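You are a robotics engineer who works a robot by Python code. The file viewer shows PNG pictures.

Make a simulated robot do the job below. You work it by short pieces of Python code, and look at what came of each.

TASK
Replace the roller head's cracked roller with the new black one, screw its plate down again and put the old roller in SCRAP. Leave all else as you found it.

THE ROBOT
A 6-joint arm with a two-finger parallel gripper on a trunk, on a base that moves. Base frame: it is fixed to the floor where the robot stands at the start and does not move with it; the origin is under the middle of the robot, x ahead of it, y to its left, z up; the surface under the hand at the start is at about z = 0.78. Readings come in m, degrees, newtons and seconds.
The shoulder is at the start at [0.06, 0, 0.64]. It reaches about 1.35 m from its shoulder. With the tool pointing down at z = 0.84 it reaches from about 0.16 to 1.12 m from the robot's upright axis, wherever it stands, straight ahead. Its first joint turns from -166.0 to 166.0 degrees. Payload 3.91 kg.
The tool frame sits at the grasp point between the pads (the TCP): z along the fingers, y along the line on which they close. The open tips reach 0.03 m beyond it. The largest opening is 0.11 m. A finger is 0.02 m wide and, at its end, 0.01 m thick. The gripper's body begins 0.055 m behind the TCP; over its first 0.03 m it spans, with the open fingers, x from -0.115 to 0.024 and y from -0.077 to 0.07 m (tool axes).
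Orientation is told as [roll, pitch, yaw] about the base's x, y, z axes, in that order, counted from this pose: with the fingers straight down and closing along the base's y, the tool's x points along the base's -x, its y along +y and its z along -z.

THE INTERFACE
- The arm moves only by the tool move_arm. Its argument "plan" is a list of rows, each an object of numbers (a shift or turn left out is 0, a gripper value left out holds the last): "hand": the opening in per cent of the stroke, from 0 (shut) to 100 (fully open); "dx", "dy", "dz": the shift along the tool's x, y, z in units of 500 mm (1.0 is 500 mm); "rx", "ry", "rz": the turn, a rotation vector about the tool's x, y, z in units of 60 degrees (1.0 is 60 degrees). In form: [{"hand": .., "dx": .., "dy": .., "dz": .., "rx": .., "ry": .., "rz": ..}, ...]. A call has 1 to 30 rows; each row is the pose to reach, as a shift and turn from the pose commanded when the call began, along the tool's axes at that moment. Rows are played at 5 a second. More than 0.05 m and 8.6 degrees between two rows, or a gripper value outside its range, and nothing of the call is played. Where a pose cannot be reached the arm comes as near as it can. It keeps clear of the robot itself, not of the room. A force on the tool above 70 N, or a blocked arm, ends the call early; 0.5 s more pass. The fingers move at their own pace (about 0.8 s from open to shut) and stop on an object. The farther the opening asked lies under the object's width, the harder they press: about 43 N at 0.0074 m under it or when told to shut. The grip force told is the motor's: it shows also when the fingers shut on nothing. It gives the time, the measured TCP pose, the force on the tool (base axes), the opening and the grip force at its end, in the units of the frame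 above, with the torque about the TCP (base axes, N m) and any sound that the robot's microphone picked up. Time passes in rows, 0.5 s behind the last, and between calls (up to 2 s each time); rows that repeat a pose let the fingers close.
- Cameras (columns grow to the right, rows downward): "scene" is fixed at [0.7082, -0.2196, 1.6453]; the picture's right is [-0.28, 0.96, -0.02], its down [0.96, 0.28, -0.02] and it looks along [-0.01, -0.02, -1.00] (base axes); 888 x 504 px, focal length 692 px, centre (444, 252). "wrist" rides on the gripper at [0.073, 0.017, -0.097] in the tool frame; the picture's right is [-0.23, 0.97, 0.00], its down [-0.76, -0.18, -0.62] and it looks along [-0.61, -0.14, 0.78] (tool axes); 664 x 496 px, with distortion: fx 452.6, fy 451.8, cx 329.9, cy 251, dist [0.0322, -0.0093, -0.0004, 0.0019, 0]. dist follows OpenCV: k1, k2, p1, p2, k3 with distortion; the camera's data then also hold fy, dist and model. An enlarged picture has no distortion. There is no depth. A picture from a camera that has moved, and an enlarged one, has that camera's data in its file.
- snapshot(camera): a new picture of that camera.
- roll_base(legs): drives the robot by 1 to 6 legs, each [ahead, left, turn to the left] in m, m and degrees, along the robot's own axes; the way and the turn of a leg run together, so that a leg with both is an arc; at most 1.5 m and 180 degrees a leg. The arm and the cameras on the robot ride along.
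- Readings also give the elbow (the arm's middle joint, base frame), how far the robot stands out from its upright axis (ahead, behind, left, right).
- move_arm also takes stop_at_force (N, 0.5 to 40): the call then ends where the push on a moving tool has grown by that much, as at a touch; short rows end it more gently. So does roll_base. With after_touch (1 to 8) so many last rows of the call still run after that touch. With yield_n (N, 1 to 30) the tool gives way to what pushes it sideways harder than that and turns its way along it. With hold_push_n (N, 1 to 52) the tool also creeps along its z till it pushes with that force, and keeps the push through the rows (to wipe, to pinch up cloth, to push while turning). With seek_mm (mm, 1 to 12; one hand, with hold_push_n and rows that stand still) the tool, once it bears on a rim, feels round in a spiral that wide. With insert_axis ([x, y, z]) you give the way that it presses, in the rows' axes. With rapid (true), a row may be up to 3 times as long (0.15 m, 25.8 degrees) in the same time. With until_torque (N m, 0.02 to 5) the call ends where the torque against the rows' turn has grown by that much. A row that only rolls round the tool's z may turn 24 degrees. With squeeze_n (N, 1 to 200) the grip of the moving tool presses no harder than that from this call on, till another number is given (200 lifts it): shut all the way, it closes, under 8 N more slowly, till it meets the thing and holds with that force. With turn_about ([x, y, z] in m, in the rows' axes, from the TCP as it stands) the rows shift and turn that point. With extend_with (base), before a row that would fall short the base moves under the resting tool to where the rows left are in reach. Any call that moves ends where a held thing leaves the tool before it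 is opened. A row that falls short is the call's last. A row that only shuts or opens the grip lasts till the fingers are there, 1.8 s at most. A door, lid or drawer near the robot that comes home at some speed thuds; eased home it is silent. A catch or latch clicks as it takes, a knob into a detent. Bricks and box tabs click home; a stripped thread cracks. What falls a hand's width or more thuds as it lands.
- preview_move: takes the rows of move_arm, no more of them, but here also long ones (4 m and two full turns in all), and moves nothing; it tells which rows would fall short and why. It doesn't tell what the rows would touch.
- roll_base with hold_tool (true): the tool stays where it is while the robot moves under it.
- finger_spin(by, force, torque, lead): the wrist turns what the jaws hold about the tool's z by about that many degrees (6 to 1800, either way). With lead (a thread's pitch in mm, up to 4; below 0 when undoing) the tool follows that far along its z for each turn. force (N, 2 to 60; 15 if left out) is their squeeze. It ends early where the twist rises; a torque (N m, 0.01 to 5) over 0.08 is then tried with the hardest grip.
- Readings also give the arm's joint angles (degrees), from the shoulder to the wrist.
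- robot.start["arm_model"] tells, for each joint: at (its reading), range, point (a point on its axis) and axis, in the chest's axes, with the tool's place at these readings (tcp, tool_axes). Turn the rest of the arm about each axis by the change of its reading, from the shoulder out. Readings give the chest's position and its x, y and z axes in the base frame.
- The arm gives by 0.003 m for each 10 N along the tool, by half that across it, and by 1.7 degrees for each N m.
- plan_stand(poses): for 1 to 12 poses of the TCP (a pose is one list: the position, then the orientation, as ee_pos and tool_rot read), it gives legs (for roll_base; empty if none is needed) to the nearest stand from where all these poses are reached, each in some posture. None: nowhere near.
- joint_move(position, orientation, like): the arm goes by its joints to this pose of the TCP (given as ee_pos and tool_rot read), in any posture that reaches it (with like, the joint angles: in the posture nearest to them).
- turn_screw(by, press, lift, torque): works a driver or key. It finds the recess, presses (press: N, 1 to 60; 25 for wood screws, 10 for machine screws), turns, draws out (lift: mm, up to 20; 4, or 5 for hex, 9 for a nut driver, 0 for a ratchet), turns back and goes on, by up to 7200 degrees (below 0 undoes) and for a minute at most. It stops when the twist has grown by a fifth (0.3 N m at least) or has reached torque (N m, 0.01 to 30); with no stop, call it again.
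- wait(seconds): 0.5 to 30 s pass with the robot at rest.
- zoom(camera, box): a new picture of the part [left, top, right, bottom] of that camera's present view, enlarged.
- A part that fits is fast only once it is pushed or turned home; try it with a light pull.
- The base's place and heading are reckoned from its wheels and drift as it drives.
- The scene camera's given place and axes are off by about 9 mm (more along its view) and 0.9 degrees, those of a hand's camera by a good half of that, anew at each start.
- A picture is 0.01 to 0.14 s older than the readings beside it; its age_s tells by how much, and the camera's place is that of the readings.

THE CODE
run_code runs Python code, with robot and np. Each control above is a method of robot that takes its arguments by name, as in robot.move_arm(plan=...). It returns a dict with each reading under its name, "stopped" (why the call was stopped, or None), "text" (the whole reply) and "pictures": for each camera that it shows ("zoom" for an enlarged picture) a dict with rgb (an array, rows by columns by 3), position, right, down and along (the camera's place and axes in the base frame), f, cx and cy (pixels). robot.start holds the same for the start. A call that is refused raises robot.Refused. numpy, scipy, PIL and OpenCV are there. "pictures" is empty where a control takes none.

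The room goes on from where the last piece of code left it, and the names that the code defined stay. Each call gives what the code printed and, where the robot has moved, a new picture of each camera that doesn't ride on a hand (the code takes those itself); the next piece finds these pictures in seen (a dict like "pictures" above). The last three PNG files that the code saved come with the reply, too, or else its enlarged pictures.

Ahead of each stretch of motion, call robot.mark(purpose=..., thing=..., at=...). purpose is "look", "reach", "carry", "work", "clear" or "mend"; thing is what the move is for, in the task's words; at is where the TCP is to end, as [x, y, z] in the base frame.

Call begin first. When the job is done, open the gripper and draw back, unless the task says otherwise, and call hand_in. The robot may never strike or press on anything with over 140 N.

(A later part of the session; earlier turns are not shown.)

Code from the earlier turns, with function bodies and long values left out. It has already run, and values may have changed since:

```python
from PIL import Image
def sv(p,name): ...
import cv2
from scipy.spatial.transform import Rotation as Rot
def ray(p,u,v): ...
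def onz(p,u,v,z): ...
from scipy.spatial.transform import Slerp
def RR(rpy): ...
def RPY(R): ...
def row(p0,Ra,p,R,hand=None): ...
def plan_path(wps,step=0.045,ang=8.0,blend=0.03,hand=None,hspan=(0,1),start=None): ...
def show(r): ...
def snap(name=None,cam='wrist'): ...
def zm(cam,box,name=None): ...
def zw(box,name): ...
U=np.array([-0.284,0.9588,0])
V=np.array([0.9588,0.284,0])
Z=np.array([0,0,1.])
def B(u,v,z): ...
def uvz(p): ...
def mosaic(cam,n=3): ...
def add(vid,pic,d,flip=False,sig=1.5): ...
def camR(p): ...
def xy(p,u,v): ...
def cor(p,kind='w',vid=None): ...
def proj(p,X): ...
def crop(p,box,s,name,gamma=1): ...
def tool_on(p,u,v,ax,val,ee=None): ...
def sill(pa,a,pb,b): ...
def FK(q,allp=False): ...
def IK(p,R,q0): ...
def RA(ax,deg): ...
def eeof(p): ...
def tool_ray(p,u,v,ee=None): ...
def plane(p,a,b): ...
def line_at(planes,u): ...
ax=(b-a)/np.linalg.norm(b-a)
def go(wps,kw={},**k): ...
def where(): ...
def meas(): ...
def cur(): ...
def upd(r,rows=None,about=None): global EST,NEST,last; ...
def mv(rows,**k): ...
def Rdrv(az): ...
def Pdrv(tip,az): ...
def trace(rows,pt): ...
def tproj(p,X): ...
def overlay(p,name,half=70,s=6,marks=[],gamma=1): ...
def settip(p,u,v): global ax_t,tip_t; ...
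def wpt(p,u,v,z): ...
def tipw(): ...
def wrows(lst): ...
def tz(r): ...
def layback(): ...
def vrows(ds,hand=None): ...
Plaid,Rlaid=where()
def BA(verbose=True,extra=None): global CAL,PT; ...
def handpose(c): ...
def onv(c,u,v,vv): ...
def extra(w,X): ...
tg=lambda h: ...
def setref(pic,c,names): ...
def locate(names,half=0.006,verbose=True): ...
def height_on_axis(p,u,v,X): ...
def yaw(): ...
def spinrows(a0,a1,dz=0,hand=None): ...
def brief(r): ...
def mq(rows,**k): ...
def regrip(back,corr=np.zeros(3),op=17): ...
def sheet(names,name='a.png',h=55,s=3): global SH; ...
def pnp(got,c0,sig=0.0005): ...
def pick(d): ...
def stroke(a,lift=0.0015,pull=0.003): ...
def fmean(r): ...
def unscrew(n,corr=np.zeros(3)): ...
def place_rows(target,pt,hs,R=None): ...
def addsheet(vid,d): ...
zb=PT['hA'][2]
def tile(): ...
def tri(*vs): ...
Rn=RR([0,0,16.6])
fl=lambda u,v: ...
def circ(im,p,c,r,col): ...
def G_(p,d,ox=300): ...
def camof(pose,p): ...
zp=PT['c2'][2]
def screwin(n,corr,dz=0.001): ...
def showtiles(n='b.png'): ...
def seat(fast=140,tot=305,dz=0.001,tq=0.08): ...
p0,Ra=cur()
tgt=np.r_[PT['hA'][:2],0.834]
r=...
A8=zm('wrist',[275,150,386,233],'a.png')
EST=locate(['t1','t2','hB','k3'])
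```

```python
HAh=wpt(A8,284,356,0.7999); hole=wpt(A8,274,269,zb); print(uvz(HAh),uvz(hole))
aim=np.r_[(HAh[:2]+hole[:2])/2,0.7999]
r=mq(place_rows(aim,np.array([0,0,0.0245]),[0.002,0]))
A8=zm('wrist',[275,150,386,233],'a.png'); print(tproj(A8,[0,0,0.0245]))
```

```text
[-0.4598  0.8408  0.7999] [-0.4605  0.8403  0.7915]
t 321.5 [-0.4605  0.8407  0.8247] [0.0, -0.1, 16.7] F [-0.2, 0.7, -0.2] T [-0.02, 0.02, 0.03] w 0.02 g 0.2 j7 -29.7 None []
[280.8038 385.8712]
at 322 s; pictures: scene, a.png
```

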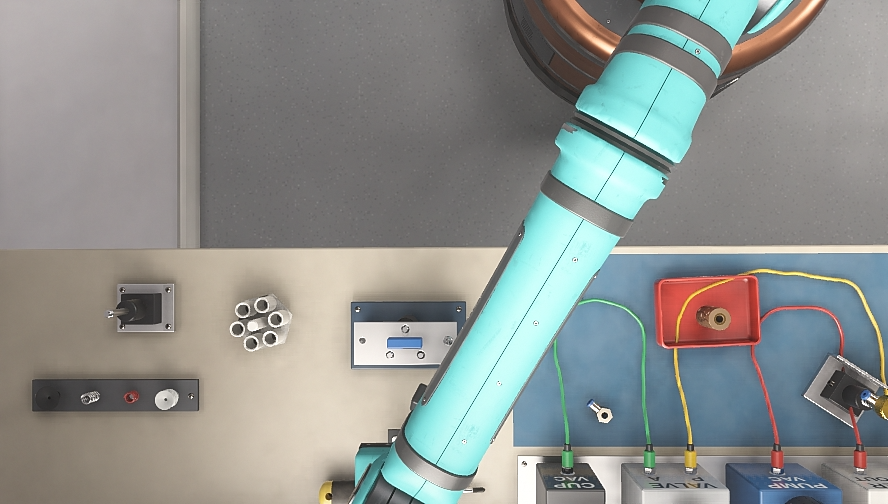

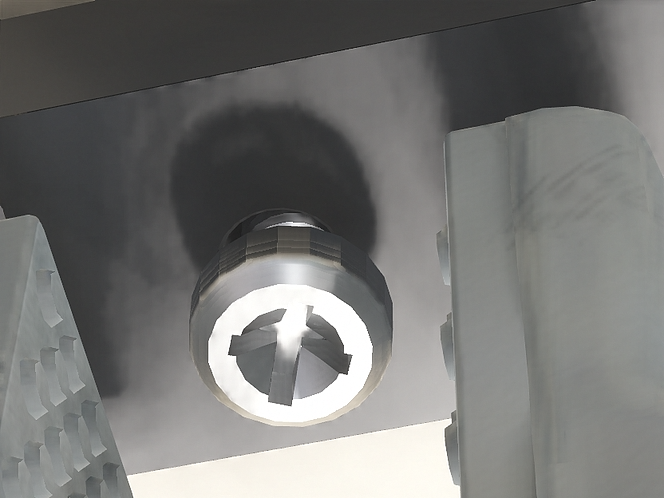

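```python
EST=locate(['t1','t2','hB','k3']); NEST=10
HAh=wpt(A8,290,353,0.7999); e=EST[1].T@(HAh-EST[0]); print(e)
dl=EST[1]@np.array([e[0]*0.7,0,0]); assert np.linalg.norm(dl)<0.002 and e[2]<0.0272
w=vrows([dl])[0]
r=mq([w,dict(w,hand=0)]); assert 0.008<r['gripper_width']<0.0115
A8=zm('wrist',[275,150,386,233],'c.png'); zhead=e[2]
Rs=RR([0,0,130]); tgt=PT['HA']+Z*(zhead+0.0138+0.005)
robot.mark(purpose='carry',thing='plate screw',at=list(tgt-Z*0.01))
p0,Ra=cur()
r=go([(p0+Z*0.022,Ra),(B(-0.475,0.81,0.892),[0,0,45]),(tgt+Z*0.02,[0,0,125]),(tgt+Z*0.008,Rs),(tgt,Rs)],step=0.02,blend=0.008); where()
A8=zm('wrist',[275,150,386,233],'b.png')
sheet(['c1n','c4n','b1','hA','hB','m2'])
```

```text
[('t2', 0.95, [2.1, 0.8]), ('hB', 0.98, [-0.2, 0.4]), ('k3', 0.97, [-1.6, -1.8])]
located [-0.4607  0.8421  0.8253] [ 0.04 -0.09 16.69] sd [0.0005 0.0004 0.0007]  est was [-0.4601  0.8406  0.8245]
[0.0013 0.0008 0.0254]
t 322.6 [-0.4609  0.8404  0.8256] [0.1, 0.0, 16.6] F [-0.2, 0.7, -0.6] T [-0.05, 0.02, -0.02] w 0.0097 g 21.6 j7 -29.8 None []
t 326.8 pos [0.8288, -0.2949, 0.8882] rot [0.0, 0.2, 130.1] F [0.0, 0.3, 0.4] T [-0.02, -0.01, 0.01] w 0.0097 g 20.7 stop None
    joint angles: [21.0, 22.9, 0.0, 79.3, -0.1, 77.4, -151.1]
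    joints allow a turn about the tool's z of: [320.0, -20.0]
now uvz [-0.5188  0.7108  0.8882] rpy [  0.     0.1  130.02]
at 327 s; pictures: scene, c.png, b.png, a.png
```

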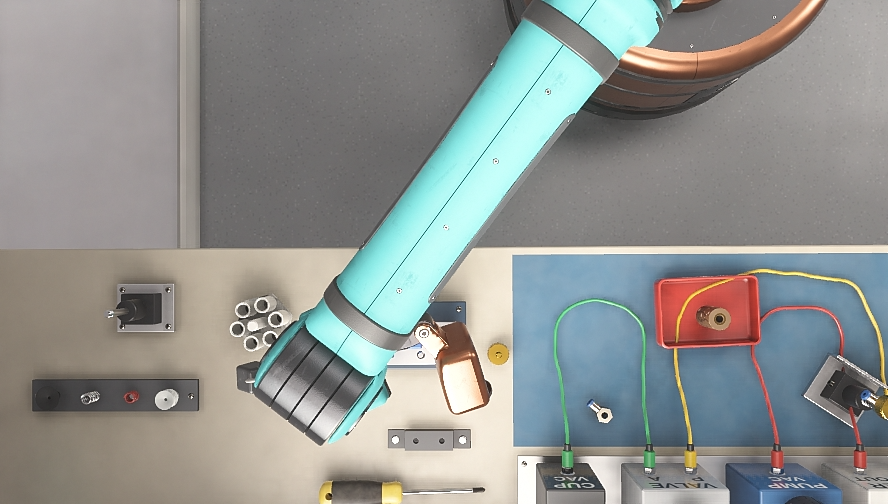

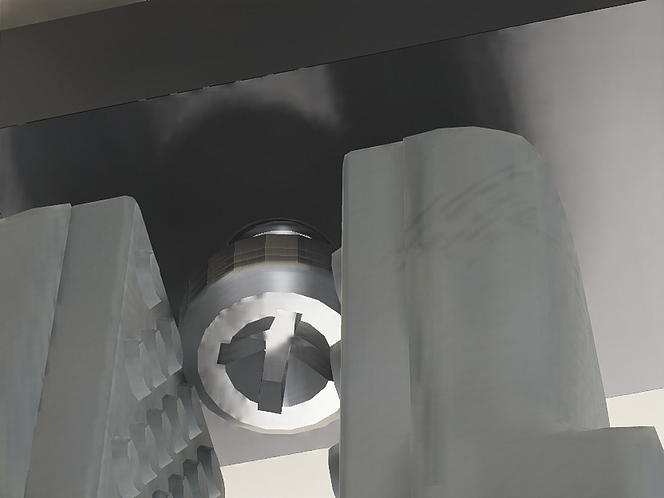

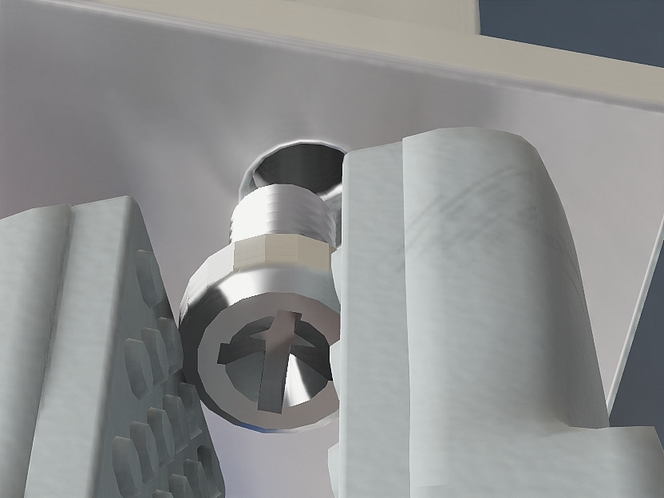

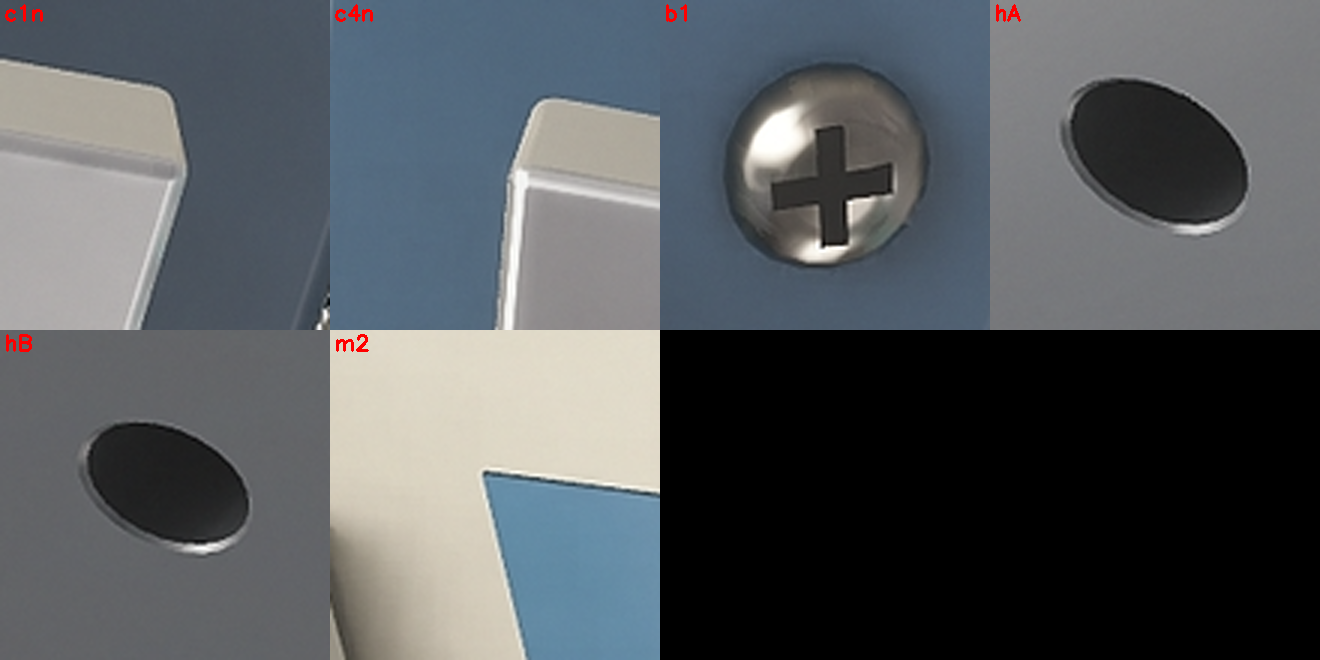

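```python
EST=pick(dict(c1n=(183,174),c4n=(512,174),b1=(832,187),hA=(1155,156),hB=(165,487),m2=(484,473))); NEST=10
h=wpt(A8,308,200,zp); stip=tool_on(A8,283,230,2,0.0393); d=h-(EST[0]+EST[1]@stip); print(uvz(h),stip,uvz(d))
aim=h-U*0.0002+V*0.0002-np.r_[d[:2],0]*0.2
r=mq(place_rows(aim,stip,[0.003,0.0012,0.0008]))
A8=zm('wrist',[275,150,386,233]); crop(A8,[170,120,400,360],4,'a.png')
```

```text
[('c1n', [-2.5, 2.2]), ('c4n', [1.2, -0.4]), ('b1', [1.0, -2.6]), ('hA', [0.6, -0.9]), ('hB', [-0.4, -1.1]), ('m2', [0.7, 3.2])]
located [-0.5191  0.7115  0.8882] [  0.     0.02 130.3 ]  est was [-0.5188  0.7108  0.8882] [  0.     0.1  130.02]
[-0.5193  0.7104  0.8442] [ 0.0007 -0.0001  0.0393] [ 0.0005 -0.0015 -0.0047]
t 327.5 [-0.5189  0.7103  0.885 ] [0.0, 0.2, 130.0] F [0.2, 0.6, -0.2] T [-0.01, 0.0, 0.0] w 0.0097 g 21.2 j7 -151.1 None []
at 328 s; pictures: scene, a.png
```

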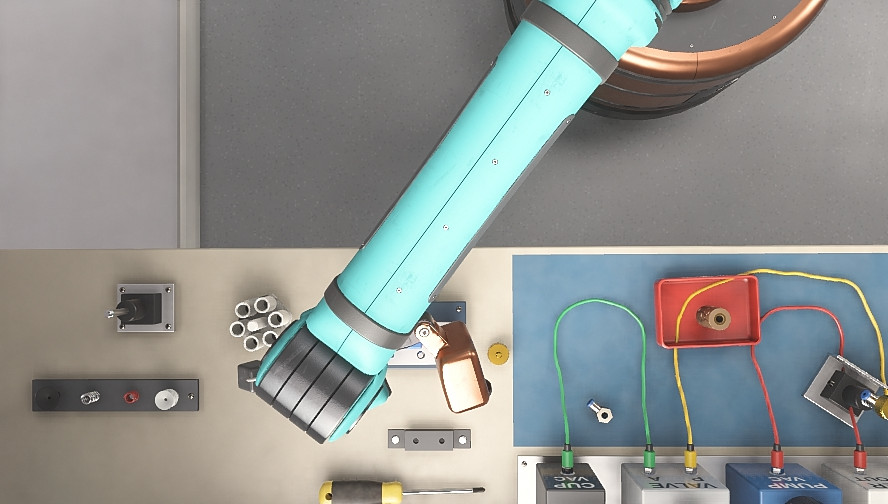

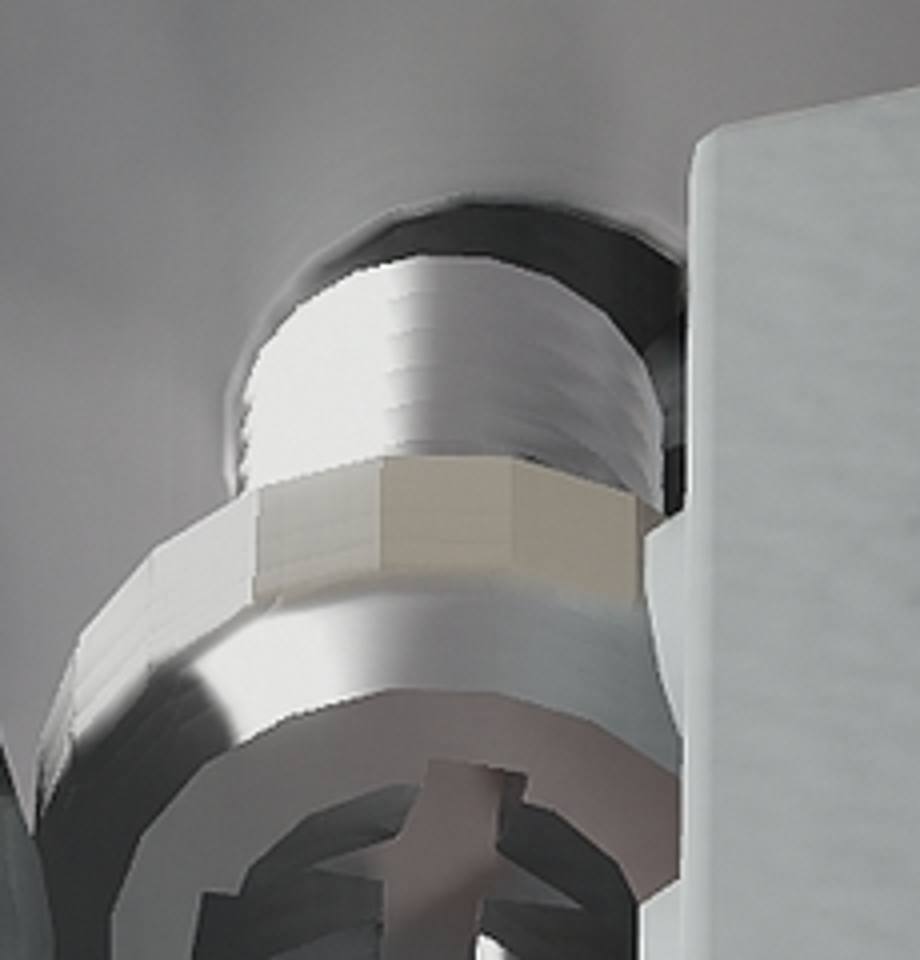

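```python
dl=EST[1]@np.array([-0.0003,0.00025,0])
robot.mark(purpose='work',thing='plate screw',at=list(np.r_[PT['sA'][:2],0.875]))
r=mq(vrows([dl-Z*0.001*k for k in range(1,11)]),stop_at_force=3); where()
A8=zm('wrist',[275,150,386,233],'a.png'); print('head top',EST[0][2]-zhead)
```

```text
t 329.5 [-0.5191  0.7105  0.8792] [0.0, 0.2, 130.0] F [1.3, 0.3, -0.3] T [0.0, -0.04, -0.04] w 0.0095 g 20.5 j7 -151.1 stopped in row 7: the force on the tool changed by as much as was asked; the commanded pose now lies on the row's line, as far along as the tool got []
now uvz [-0.5182  0.7101  0.8792] rpy [  0.03   0.15 129.98]
head top 0.8537745609021831
at 330 s; pictures: scene, a.png
```

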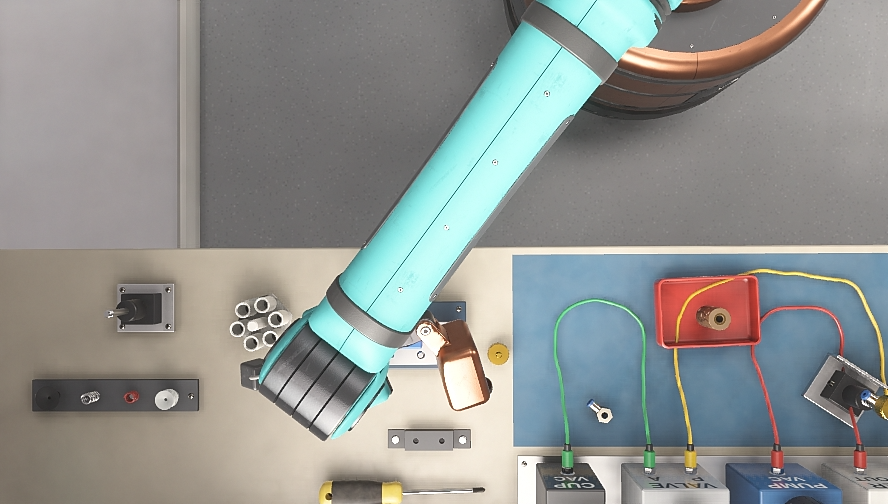

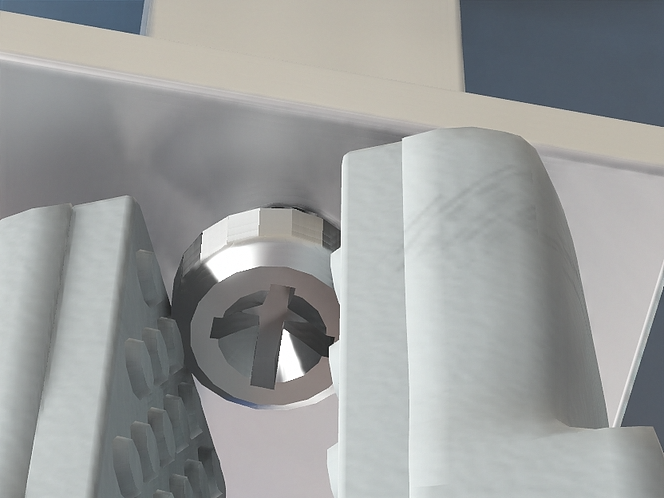

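```python
sheet(['c1n','c4n','b1','hA','hB','m2'])
```

```text
at 330 s; pictures: a.png
```

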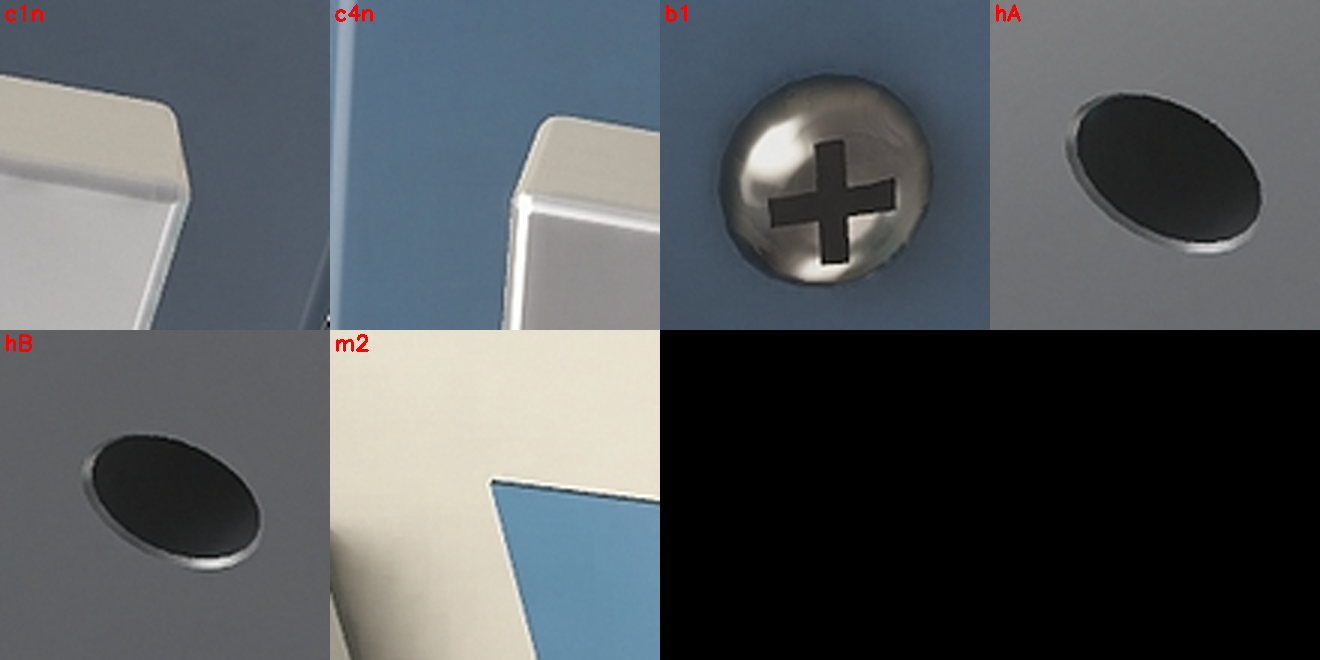

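```python
EST=pick(dict(c1n=(186,198),c4n=(515,199),b1=(832,202),hA=(1164,173),hB=(172,501),m2=(491,482))); NEST=10
print(uvz(EST[0]+EST[1]@tool_on(A8,272,336,2,zhead)),height_on_axis(A8,272,336,PT['sA']),uvz(PT['sA']),uvz(PT['sA']-EST[0]))
```

```text
[('c1n', [-2.6, 2.1]), ('c4n', [1.4, -0.4]), ('b1', [1.0, -2.5]), ('hA', [0.4, -1.0]), ('hB', [-0.5, -1.2]), ('m2', [0.8, 3.3])]
located [-0.5183  0.7102  0.8791] [  0.03  -0.02 130.25]  est was [-0.5182  0.7101  0.8792] [  0.03   0.15 129.98]
[-0.5207  0.7111  0.8537] [-0.5197  0.711   0.8522] [-0.5197  0.7109  0.8479] [-0.0014  0.0008 -0.0312]
at 330 s; pictures: none, as the robot has not moved
```

```python
w=vrows([-U*0.0013+V*0.0007-Z*0.0008])[0]
r=mq([dict(hand=14),dict(w),dict(w)])
A8=zm('wrist',[275,150,386,233],'b.png')
r=mq([dict(hand=0)]); assert 0.008<r['gripper_width']<0.0115
A8=zm('wrist',[275,150,386,233],'a.png')
```

```text
t 330.8 [-0.5205  0.7098  0.8786] [0.0, 0.1, 130.0] F [-0.7, 0.2, -0.6] T [0.0, 0.02, -0.01] w 0.0154 g 0.2 j7 -151.2 None []
t 331.7 [-0.5206  0.7102  0.8791] [0.0, 0.0, 130.1] F [0.28, 0.45, 0.0] T [0.03, -0.01, -0.01] w 0.0099 g 13.8 j7 -151.2 None []
at 332 s; pictures: scene, b.png, a.png
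```

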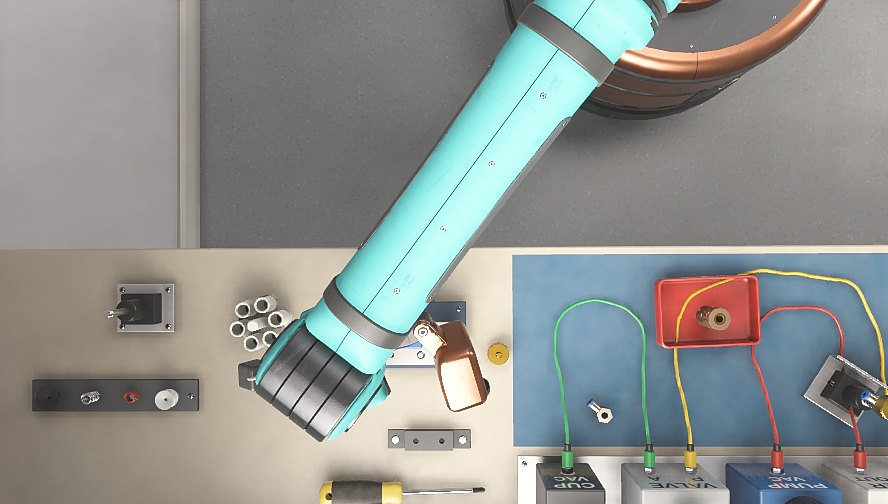

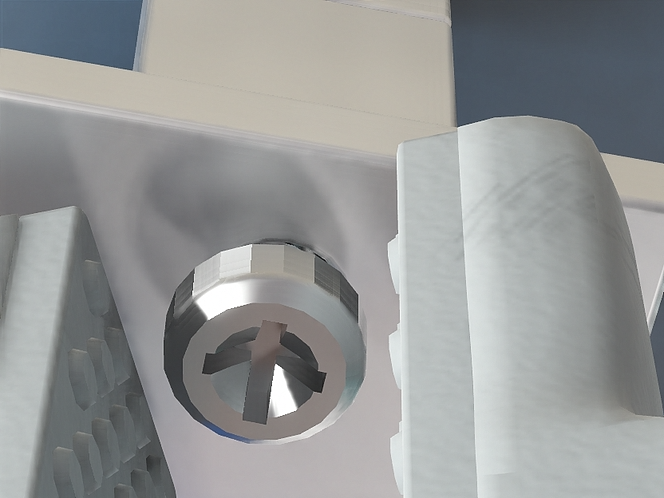

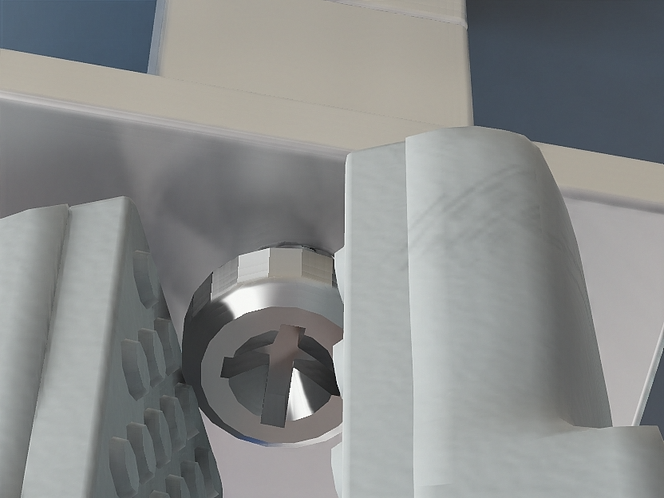

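```python
r=mq([dict(dz=0.0024/0.5)]+spinrows(0,300,0.0024),until_torque=0.15); where()
A8=zm('wrist',[275,150,386,233],'a.png')
assert not r['stopped']
r=mq([dict(dz=-0.002/0.5),dict(dz=-0.0038/0.5),dict(dz=-0.0038/0.5),dict(dz=-0.0038/0.5)])
A8=zm('wrist',[275,150,386,233],'b.png')
```

```text
t 335.4 [-0.5197  0.7098  0.8773] [0.1, 0.5, -169.6] F [5.2, 3.6, 3.3] T [0.1, -0.15, -0.01] w 0.0095 g 25.0 j7 148.4 None []
now uvz [-0.5199  0.7107  0.8762] rpy [   0.03    0.08 -169.78]
t 336.2 [-0.5197  0.7098  0.8774] [-0.1, 0.4, -169.6] F [4.33, 4.62, 0.2] T [0.07, -0.1, -0.01] w 0.0095 g 25.1 j7 148.4 None []
at 336 s; pictures: scene, a.png, b.png
```

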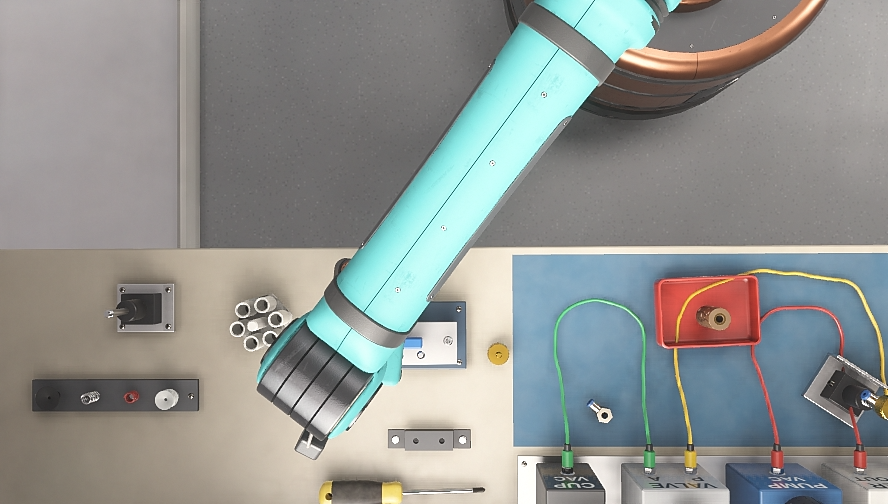

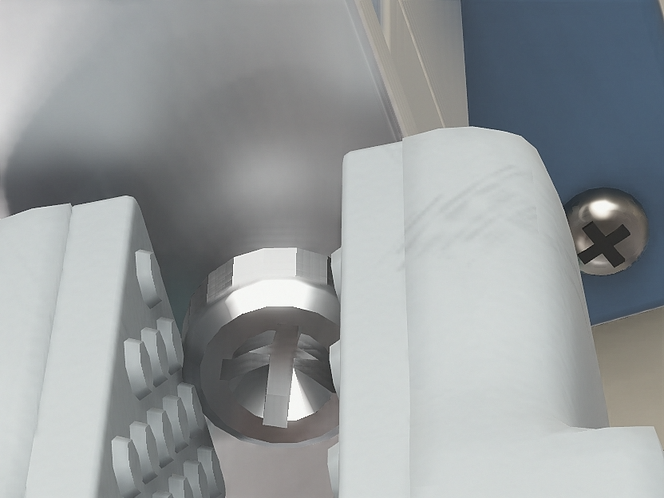

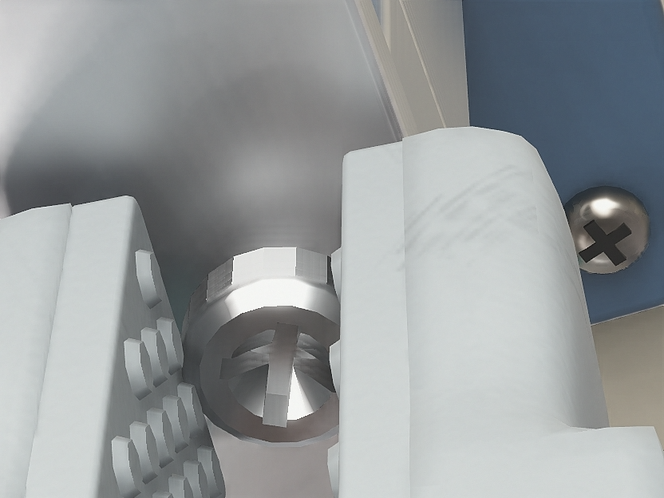

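```python
tiles=[]
r=screwin(3,np.array([0.0003,0.0003,0])); showtiles(); where()
A8=zm('wrist',[275,150,386,233],'c.png'); _=snap('a.png')
```

```text
t 342.0 [-0.5198  0.7102  0.8815] [-0.2, 0.1, 130.3] F [0.8, 0.8, 1.3] T [0.0, 0.0, 0.04] w 0.0095 g 17.7 j7 -151.5 None []
t 345.7 [-0.5187  0.7107  0.8787] [0.0, -0.3, -169.9] F [-3.6, 4.2, -0.1] T [0.05, 0.11, 0.01] w 0.0091 g 27.6 j7 148.9 None []
t 350.8 [-0.5202  0.7097  0.8785] [-0.2, 0.3, 130.2] F [2.8, 2.2, 1.7] T [0.02, -0.04, -0.02] w 0.0096 g 13.5 j7 -151.3 None []
t 354.5 [-0.5196  0.711   0.8788] [0.2, 0.0, -169.7] F [1.9, 1.4, -0.2] T [0.02, -0.06, 0.02] w 0.0097 g 22.1 j7 148.6 None []
t 359.0 [-0.5198  0.7111  0.879 ] [0.1, 0.3, 130.4] F [0.5, 1.7, 0.2] T [0.03, -0.03, 0.0] w 0.0095 g 17.3 j7 -151.4 None []
t 362.9 [-0.5189  0.7112  0.8783] [0.2, -0.2, -169.8] F [-4.3, 0.8, 0.3] T [-0.02, 0.07, 0.02] w 0.0091 g 27.8 j7 148.9 None []
now uvz [-0.5194  0.7108  0.8775] rpy [   0.13    0.   -169.73]
at 363 s; pictures: scene, b.png, c.png, a.png
```

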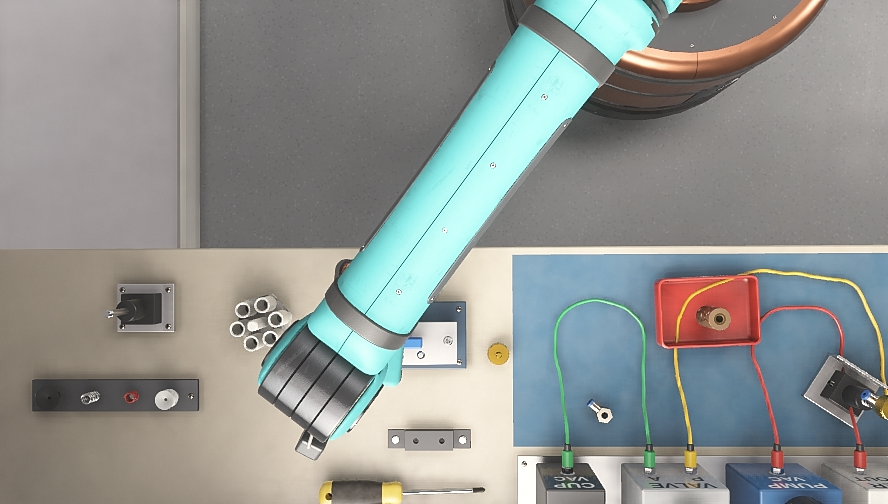

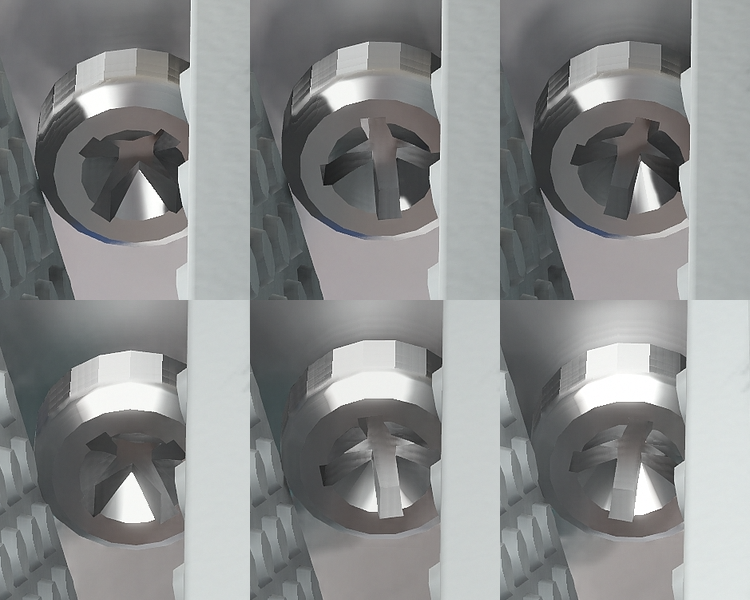

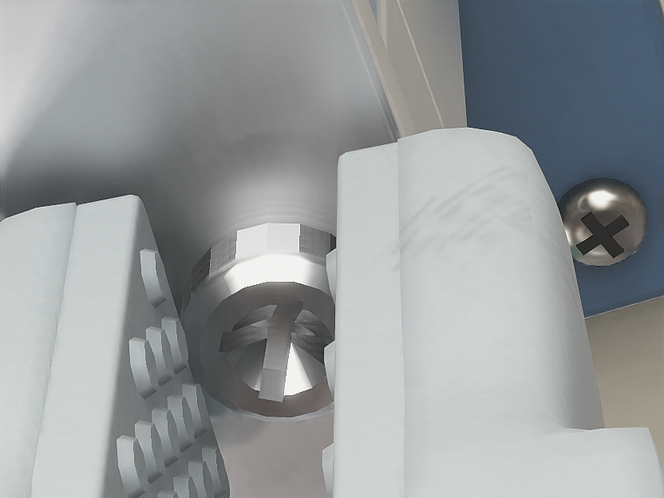

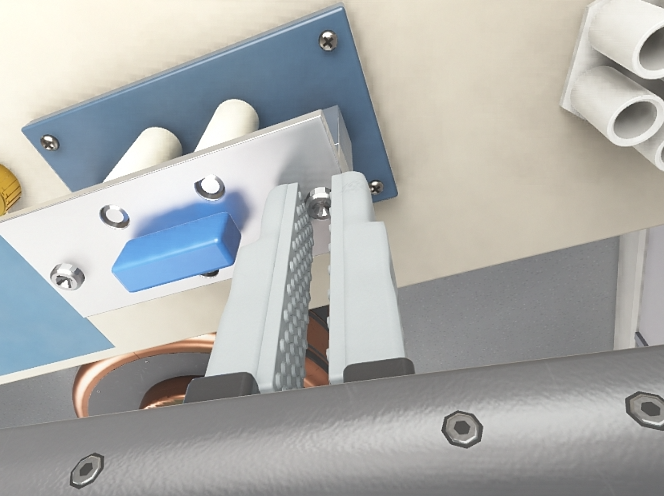

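```python
tiles=[]
r=regrip(-300,np.array([-0.0002,0.0,-0.001])); tile(); assert 0.008<r['gripper_width']<0.0115
r=seat(); tile(); showtiles('b.png')
A8=zm('wrist',[275,150,386,233],'c.png'); sheet(['c4n','b1','b3','pA','pB','sB'])
```

```text
t 367.8 [-0.5203  0.7102  0.8761] [0.2, 0.1, 130.5] F [1.2, 1.6, 0.5] T [0.03, -0.03, 0.0] w 0.0091 g 26.4 j7 -151.5 None []
t 372.6 [-0.5191  0.7098  0.8763] [0.0, 0.2, -117.1] F [1.6, -1.2, 0.3] T [0.02, -0.02, 0.01] w 0.0095 g 26.9 j7 95.9 stopped in row 21: the torque grew by the amount asked; the commanded pose is now the measured one []
at 373 s; pictures: scene, b.png, c.png, a.png
```

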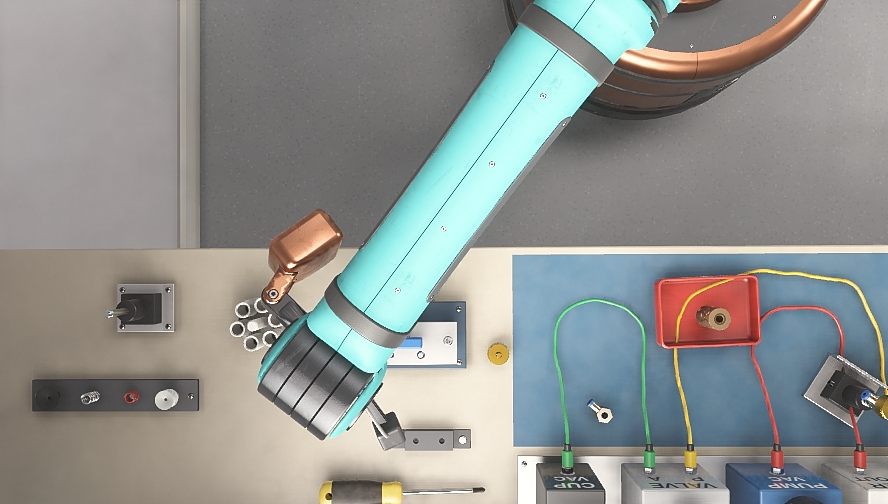

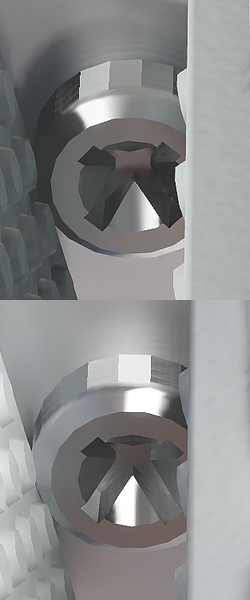

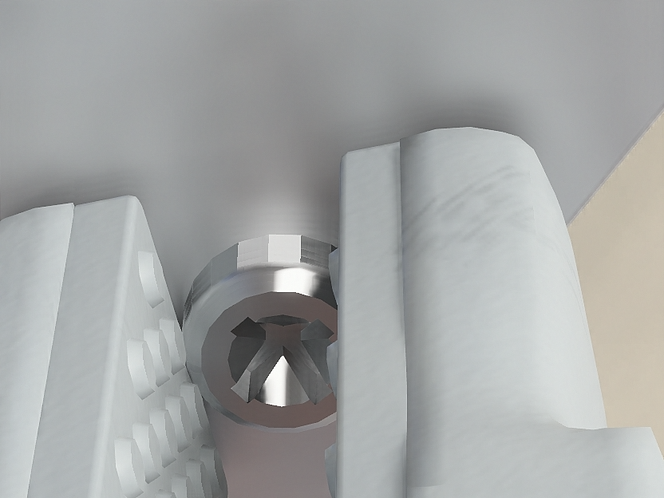

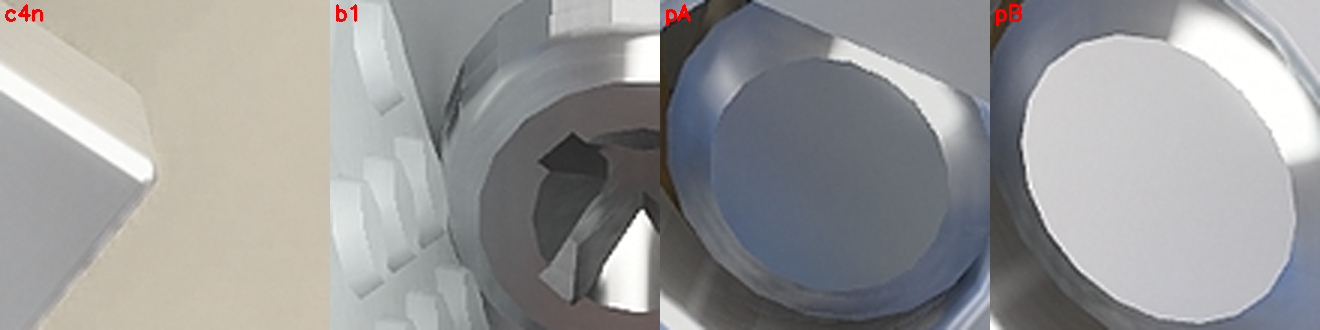

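```python
EST=pick(dict(c4n=(153,181),pA=(830,175),pB=(1159,178))); NEST=6
print(height_on_axis(A8,282,360,PT['sA']),uvz(PT['sA']))
Zd=zm('scene',[300,400,500,504],'c.png')
p0,Ra=cur()
robot.mark(purpose='clear',thing='plate screw',at=list(p0+Z*0.03))
r=mq([dict(hand=18)])
robot.mark(purpose='reach',thing='screwdriver',at=list(Plaid))
r=go([(p0+Z*0.028,Ra),(B(-0.515,0.725,0.925),[0,0,-50]),(B(-0.51,0.74,0.93),[0,0,20])],step=0.03,ang=8.4,blend=0.01,hand=45,hspan=(0.3,0.9)); where()
M10=mosaic('wrist'); sv(M10,'a.png')
```

```text
[('c4n', [1.1, -0.9]), ('pA', [-1.7, 0.9]), ('pB', [0.7, 0.0])]
located [-0.5197  0.7112  0.8756] [   0.09    0.11 -116.86]  est was [-0.5194  0.7103  0.8758] [   0.05    0.15 -117.05]
[-0.5198  0.711   0.8482] [-0.5197  0.7109  0.8479]
t 373.1 [-0.5191  0.7094  0.8766] [-0.1, 0.2, -116.5] F [0.62, -0.15, -0.57] T [0.0, -0.02, -0.03] w 0.0205 g 0.1 j7 95.3 None []
t 377.6 pos [0.8539, -0.2772, 0.9301] rot [0.1, -0.1, 20.0] F [0.2, -0.2, -0.1] T [-0.01, 0.0, -0.02] w 0.0496 g 0.1 stop None
    joint angles: [19.3, 24.3, 0.0, 72.6, 0.1, 82.7, -39.3]
    joints allow a turn about the tool's z of: [210.0, -130.0]
now uvz [-0.5095  0.7401  0.93  ] rpy [ 0.03 -0.04 20.  ]
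at 378 s; pictures: scene, c.png, a.png
```

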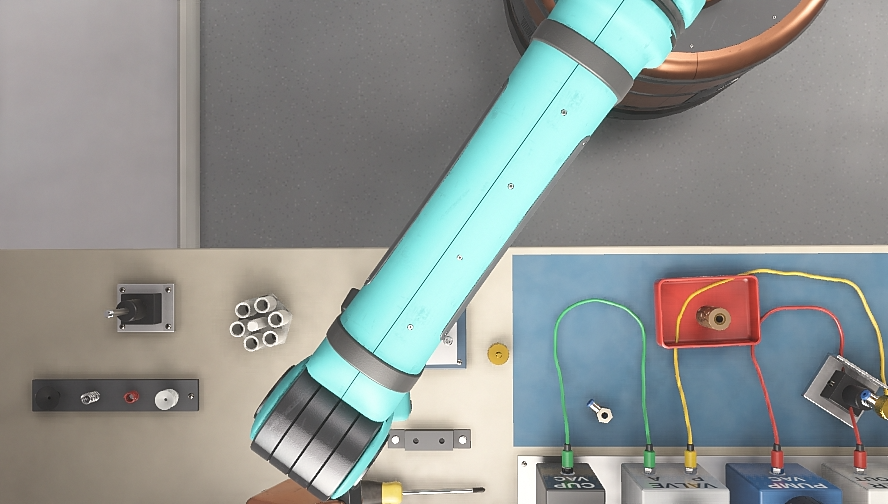

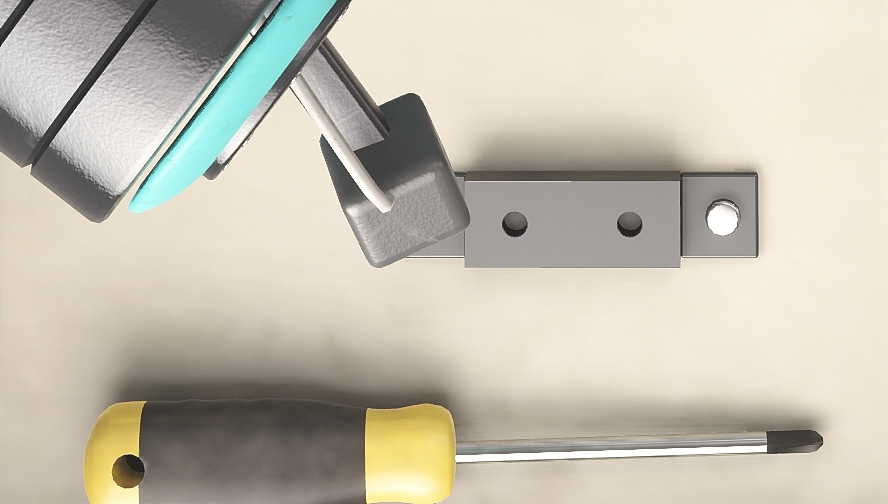

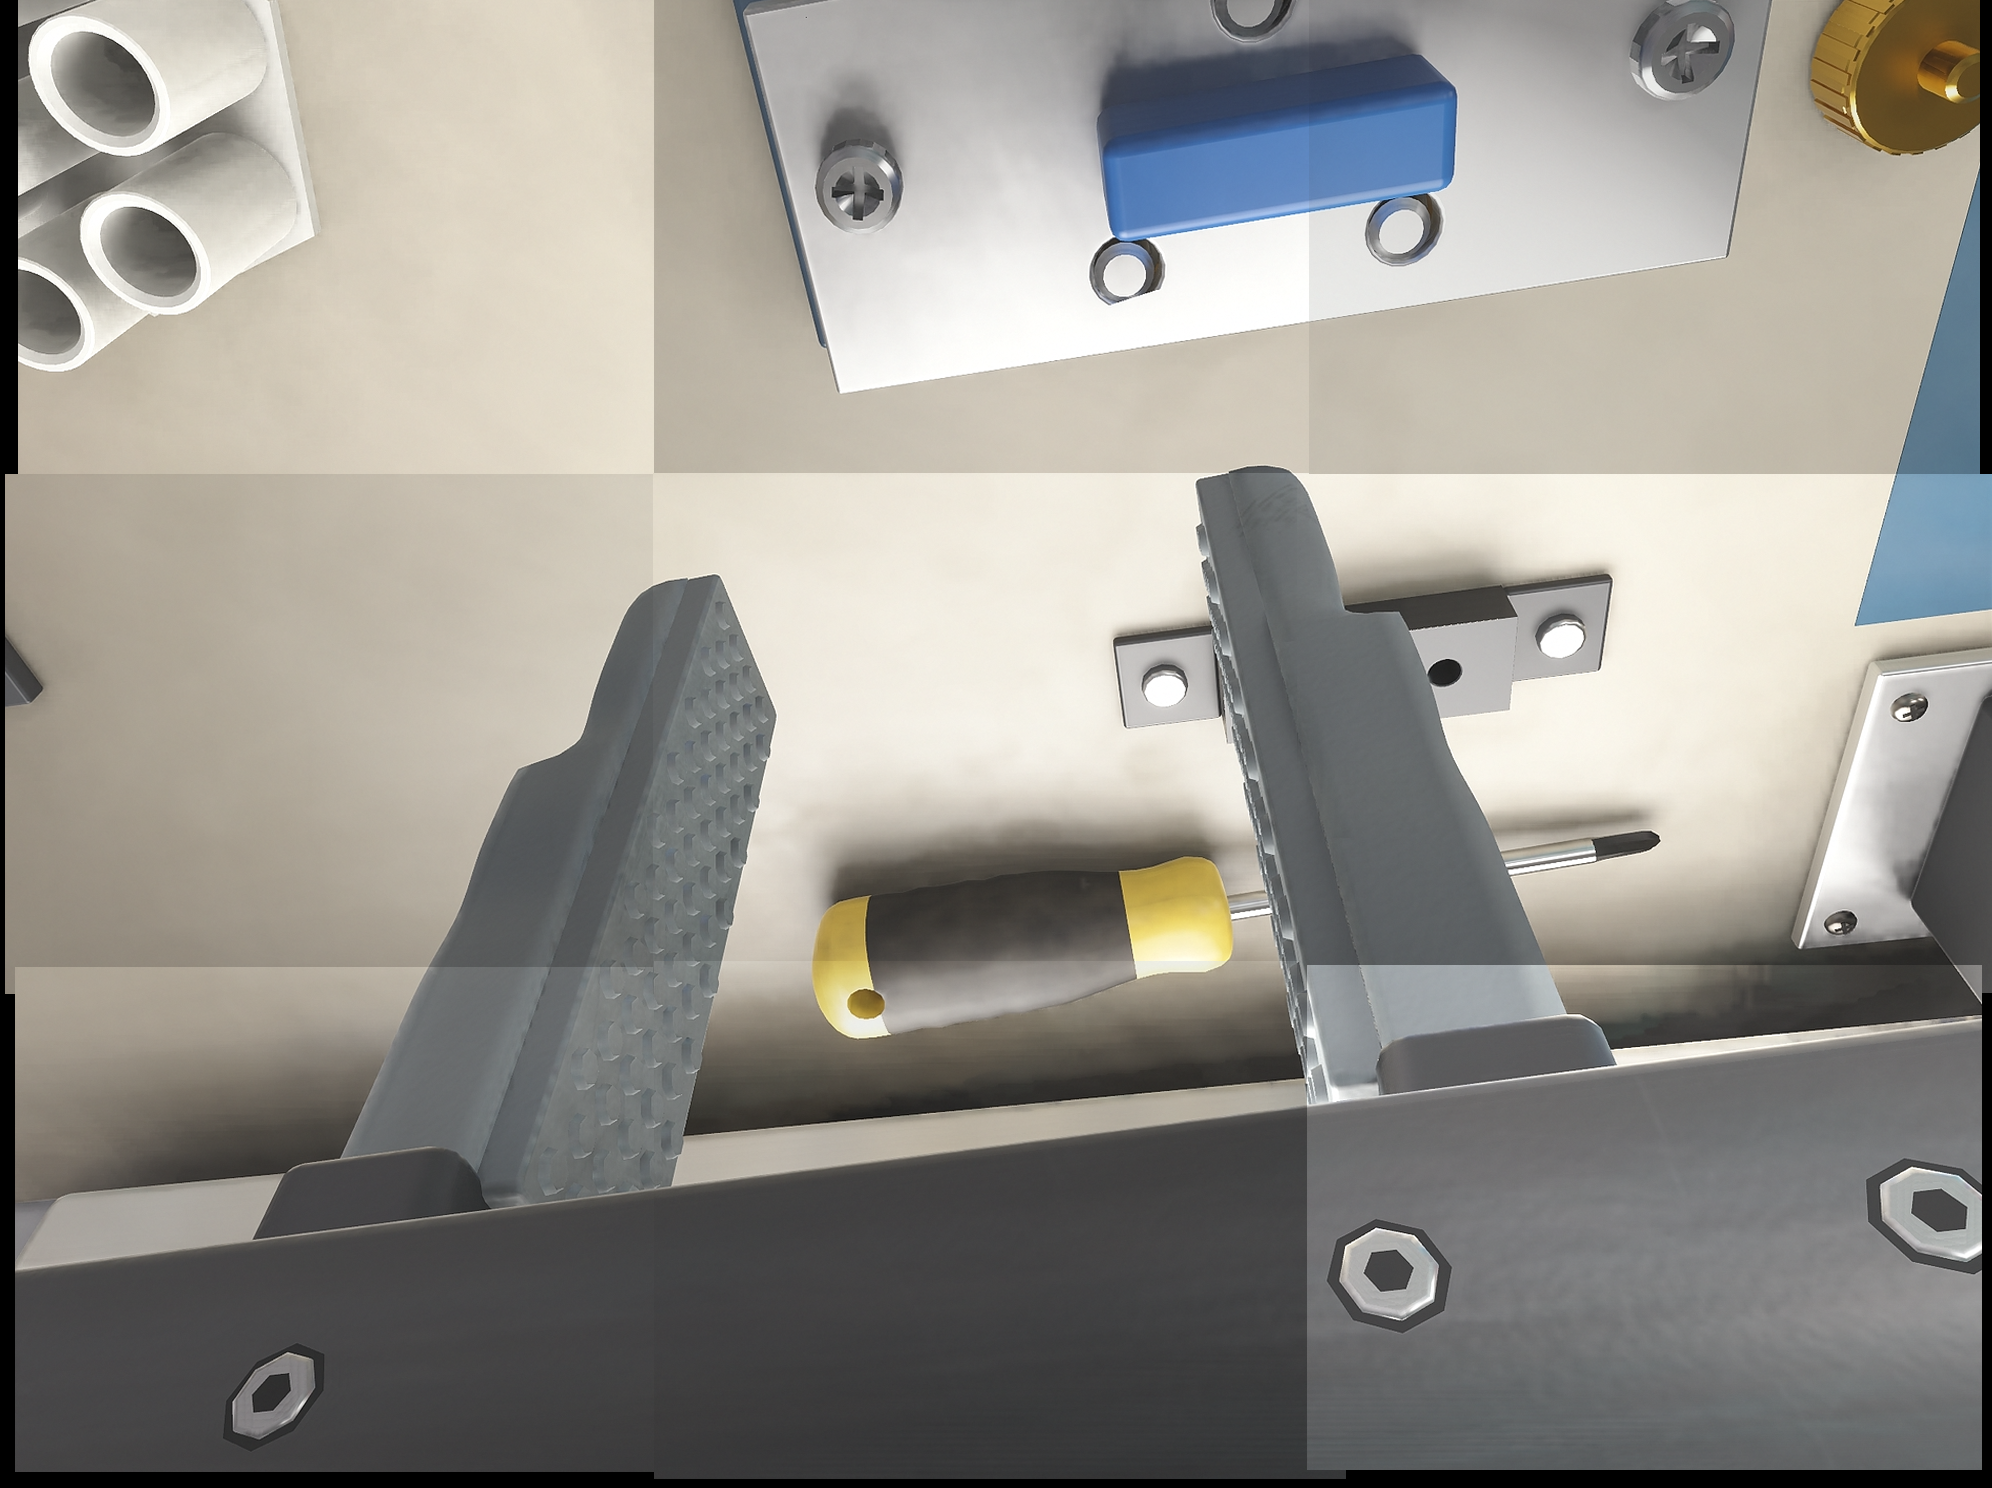

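```python
hp=pnp(G_(M10,dict(pA=(1124,275),pB=(1401,230),t1=(1164,689),t2=(1562,639),hB=(1444.5,673),m2=(1855,626)),0),cor(M10),0.001); c10=camof(hp,M10); EST=hp
print('A',height_on_axis(M10,857,192,PT['sA']),'B',height_on_axis(M10,1689,52,PT['sB']))
def rect(pic,c,X,half=0.007,n=420):
    sq=[X+a*U*half+b*V*half for a,b in((-1,-1),(1,-1),(1,1),(-1,1))]
    H=cv2.getPerspectiveTransform(np.float32([proj(c,s) for s in sq]),np.float32([[0,0],[n,0],[n,n],[0,n]]))
    return cv2.warpPerspective(pic['rgb'],H,(n,n),flags=cv2.INTER_CUBIC)
za=zm('wrist',[230,20,341,103]); zb_=zm('wrist',[505,0,616,83])
Image.fromarray(np.hstack([rect(za,camof(hp,za),PT['sA']),rect(zb_,camof(hp,zb_),PT['sB'])])).save('b.png')
tip_l=PT['tip']+U*0.0008-V*0.0028; ax_l=RA(Z,0.4)@ax
G=tip_l-ax_l*0.160; Rg=RR([0,-29,np.degrees(np.arctan2(ax_l[1],ax_l[0]))]); Pg=G-Rg[:,2]*((0.8122-G[2])/-Rg[2,2]); print(uvz(Pg),uvz(Plaid))
p0,Ra=cur(); sl=Slerp([0,1],Rot.from_matrix([Ra,Rg]))
r=go([(B(-0.535,0.84,0.912),sl(0.7).as_matrix()),(Pg+Z*0.05-V*0.005,Rg),(Pg+Z*0.034,Rg)],step=0.03,blend=0.012); where()
_=snap('a.png')
```

```text
[('pA', [0.1, -0.1]), ('pB', [-0.3, 0.3]), ('t1', [0.3, -0.2]), ('t2', [-0.3, 0.4]), ('hB', [-0.3, 0.1]), ('m2', [0.7, -0.6])]
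located [-0.509   0.7408  0.9299] [ 0.1  -0.1  20.08]  est was [-0.5095  0.7401  0.93  ] [ 0.03 -0.04 20.  ]
A [-0.5198  0.7109  0.8476] B [-0.4195  0.7106  0.8481]
[-0.545   0.9064  0.8122] [-0.546   0.9052  0.8112]
t 380.9 pos [1.0243, -0.266, 0.8454] rot [0.1, -28.8, 108.0] F [1.0, -0.3, 0.6] T [0.03, 0.03, 0.02] w 0.0496 g 0.1 stop None
    joint angles: [19.9, 54.3, 0.0, 31.7, 23.9, 110.6, -122.7]
    joints allow a turn about the tool's z of: [260.0, -20.0]
now uvz [-0.5451  0.9063  0.846 ] rpy [  0.07 -28.91 107.95]
at 381 s; pictures: scene, b.png, a.png
```

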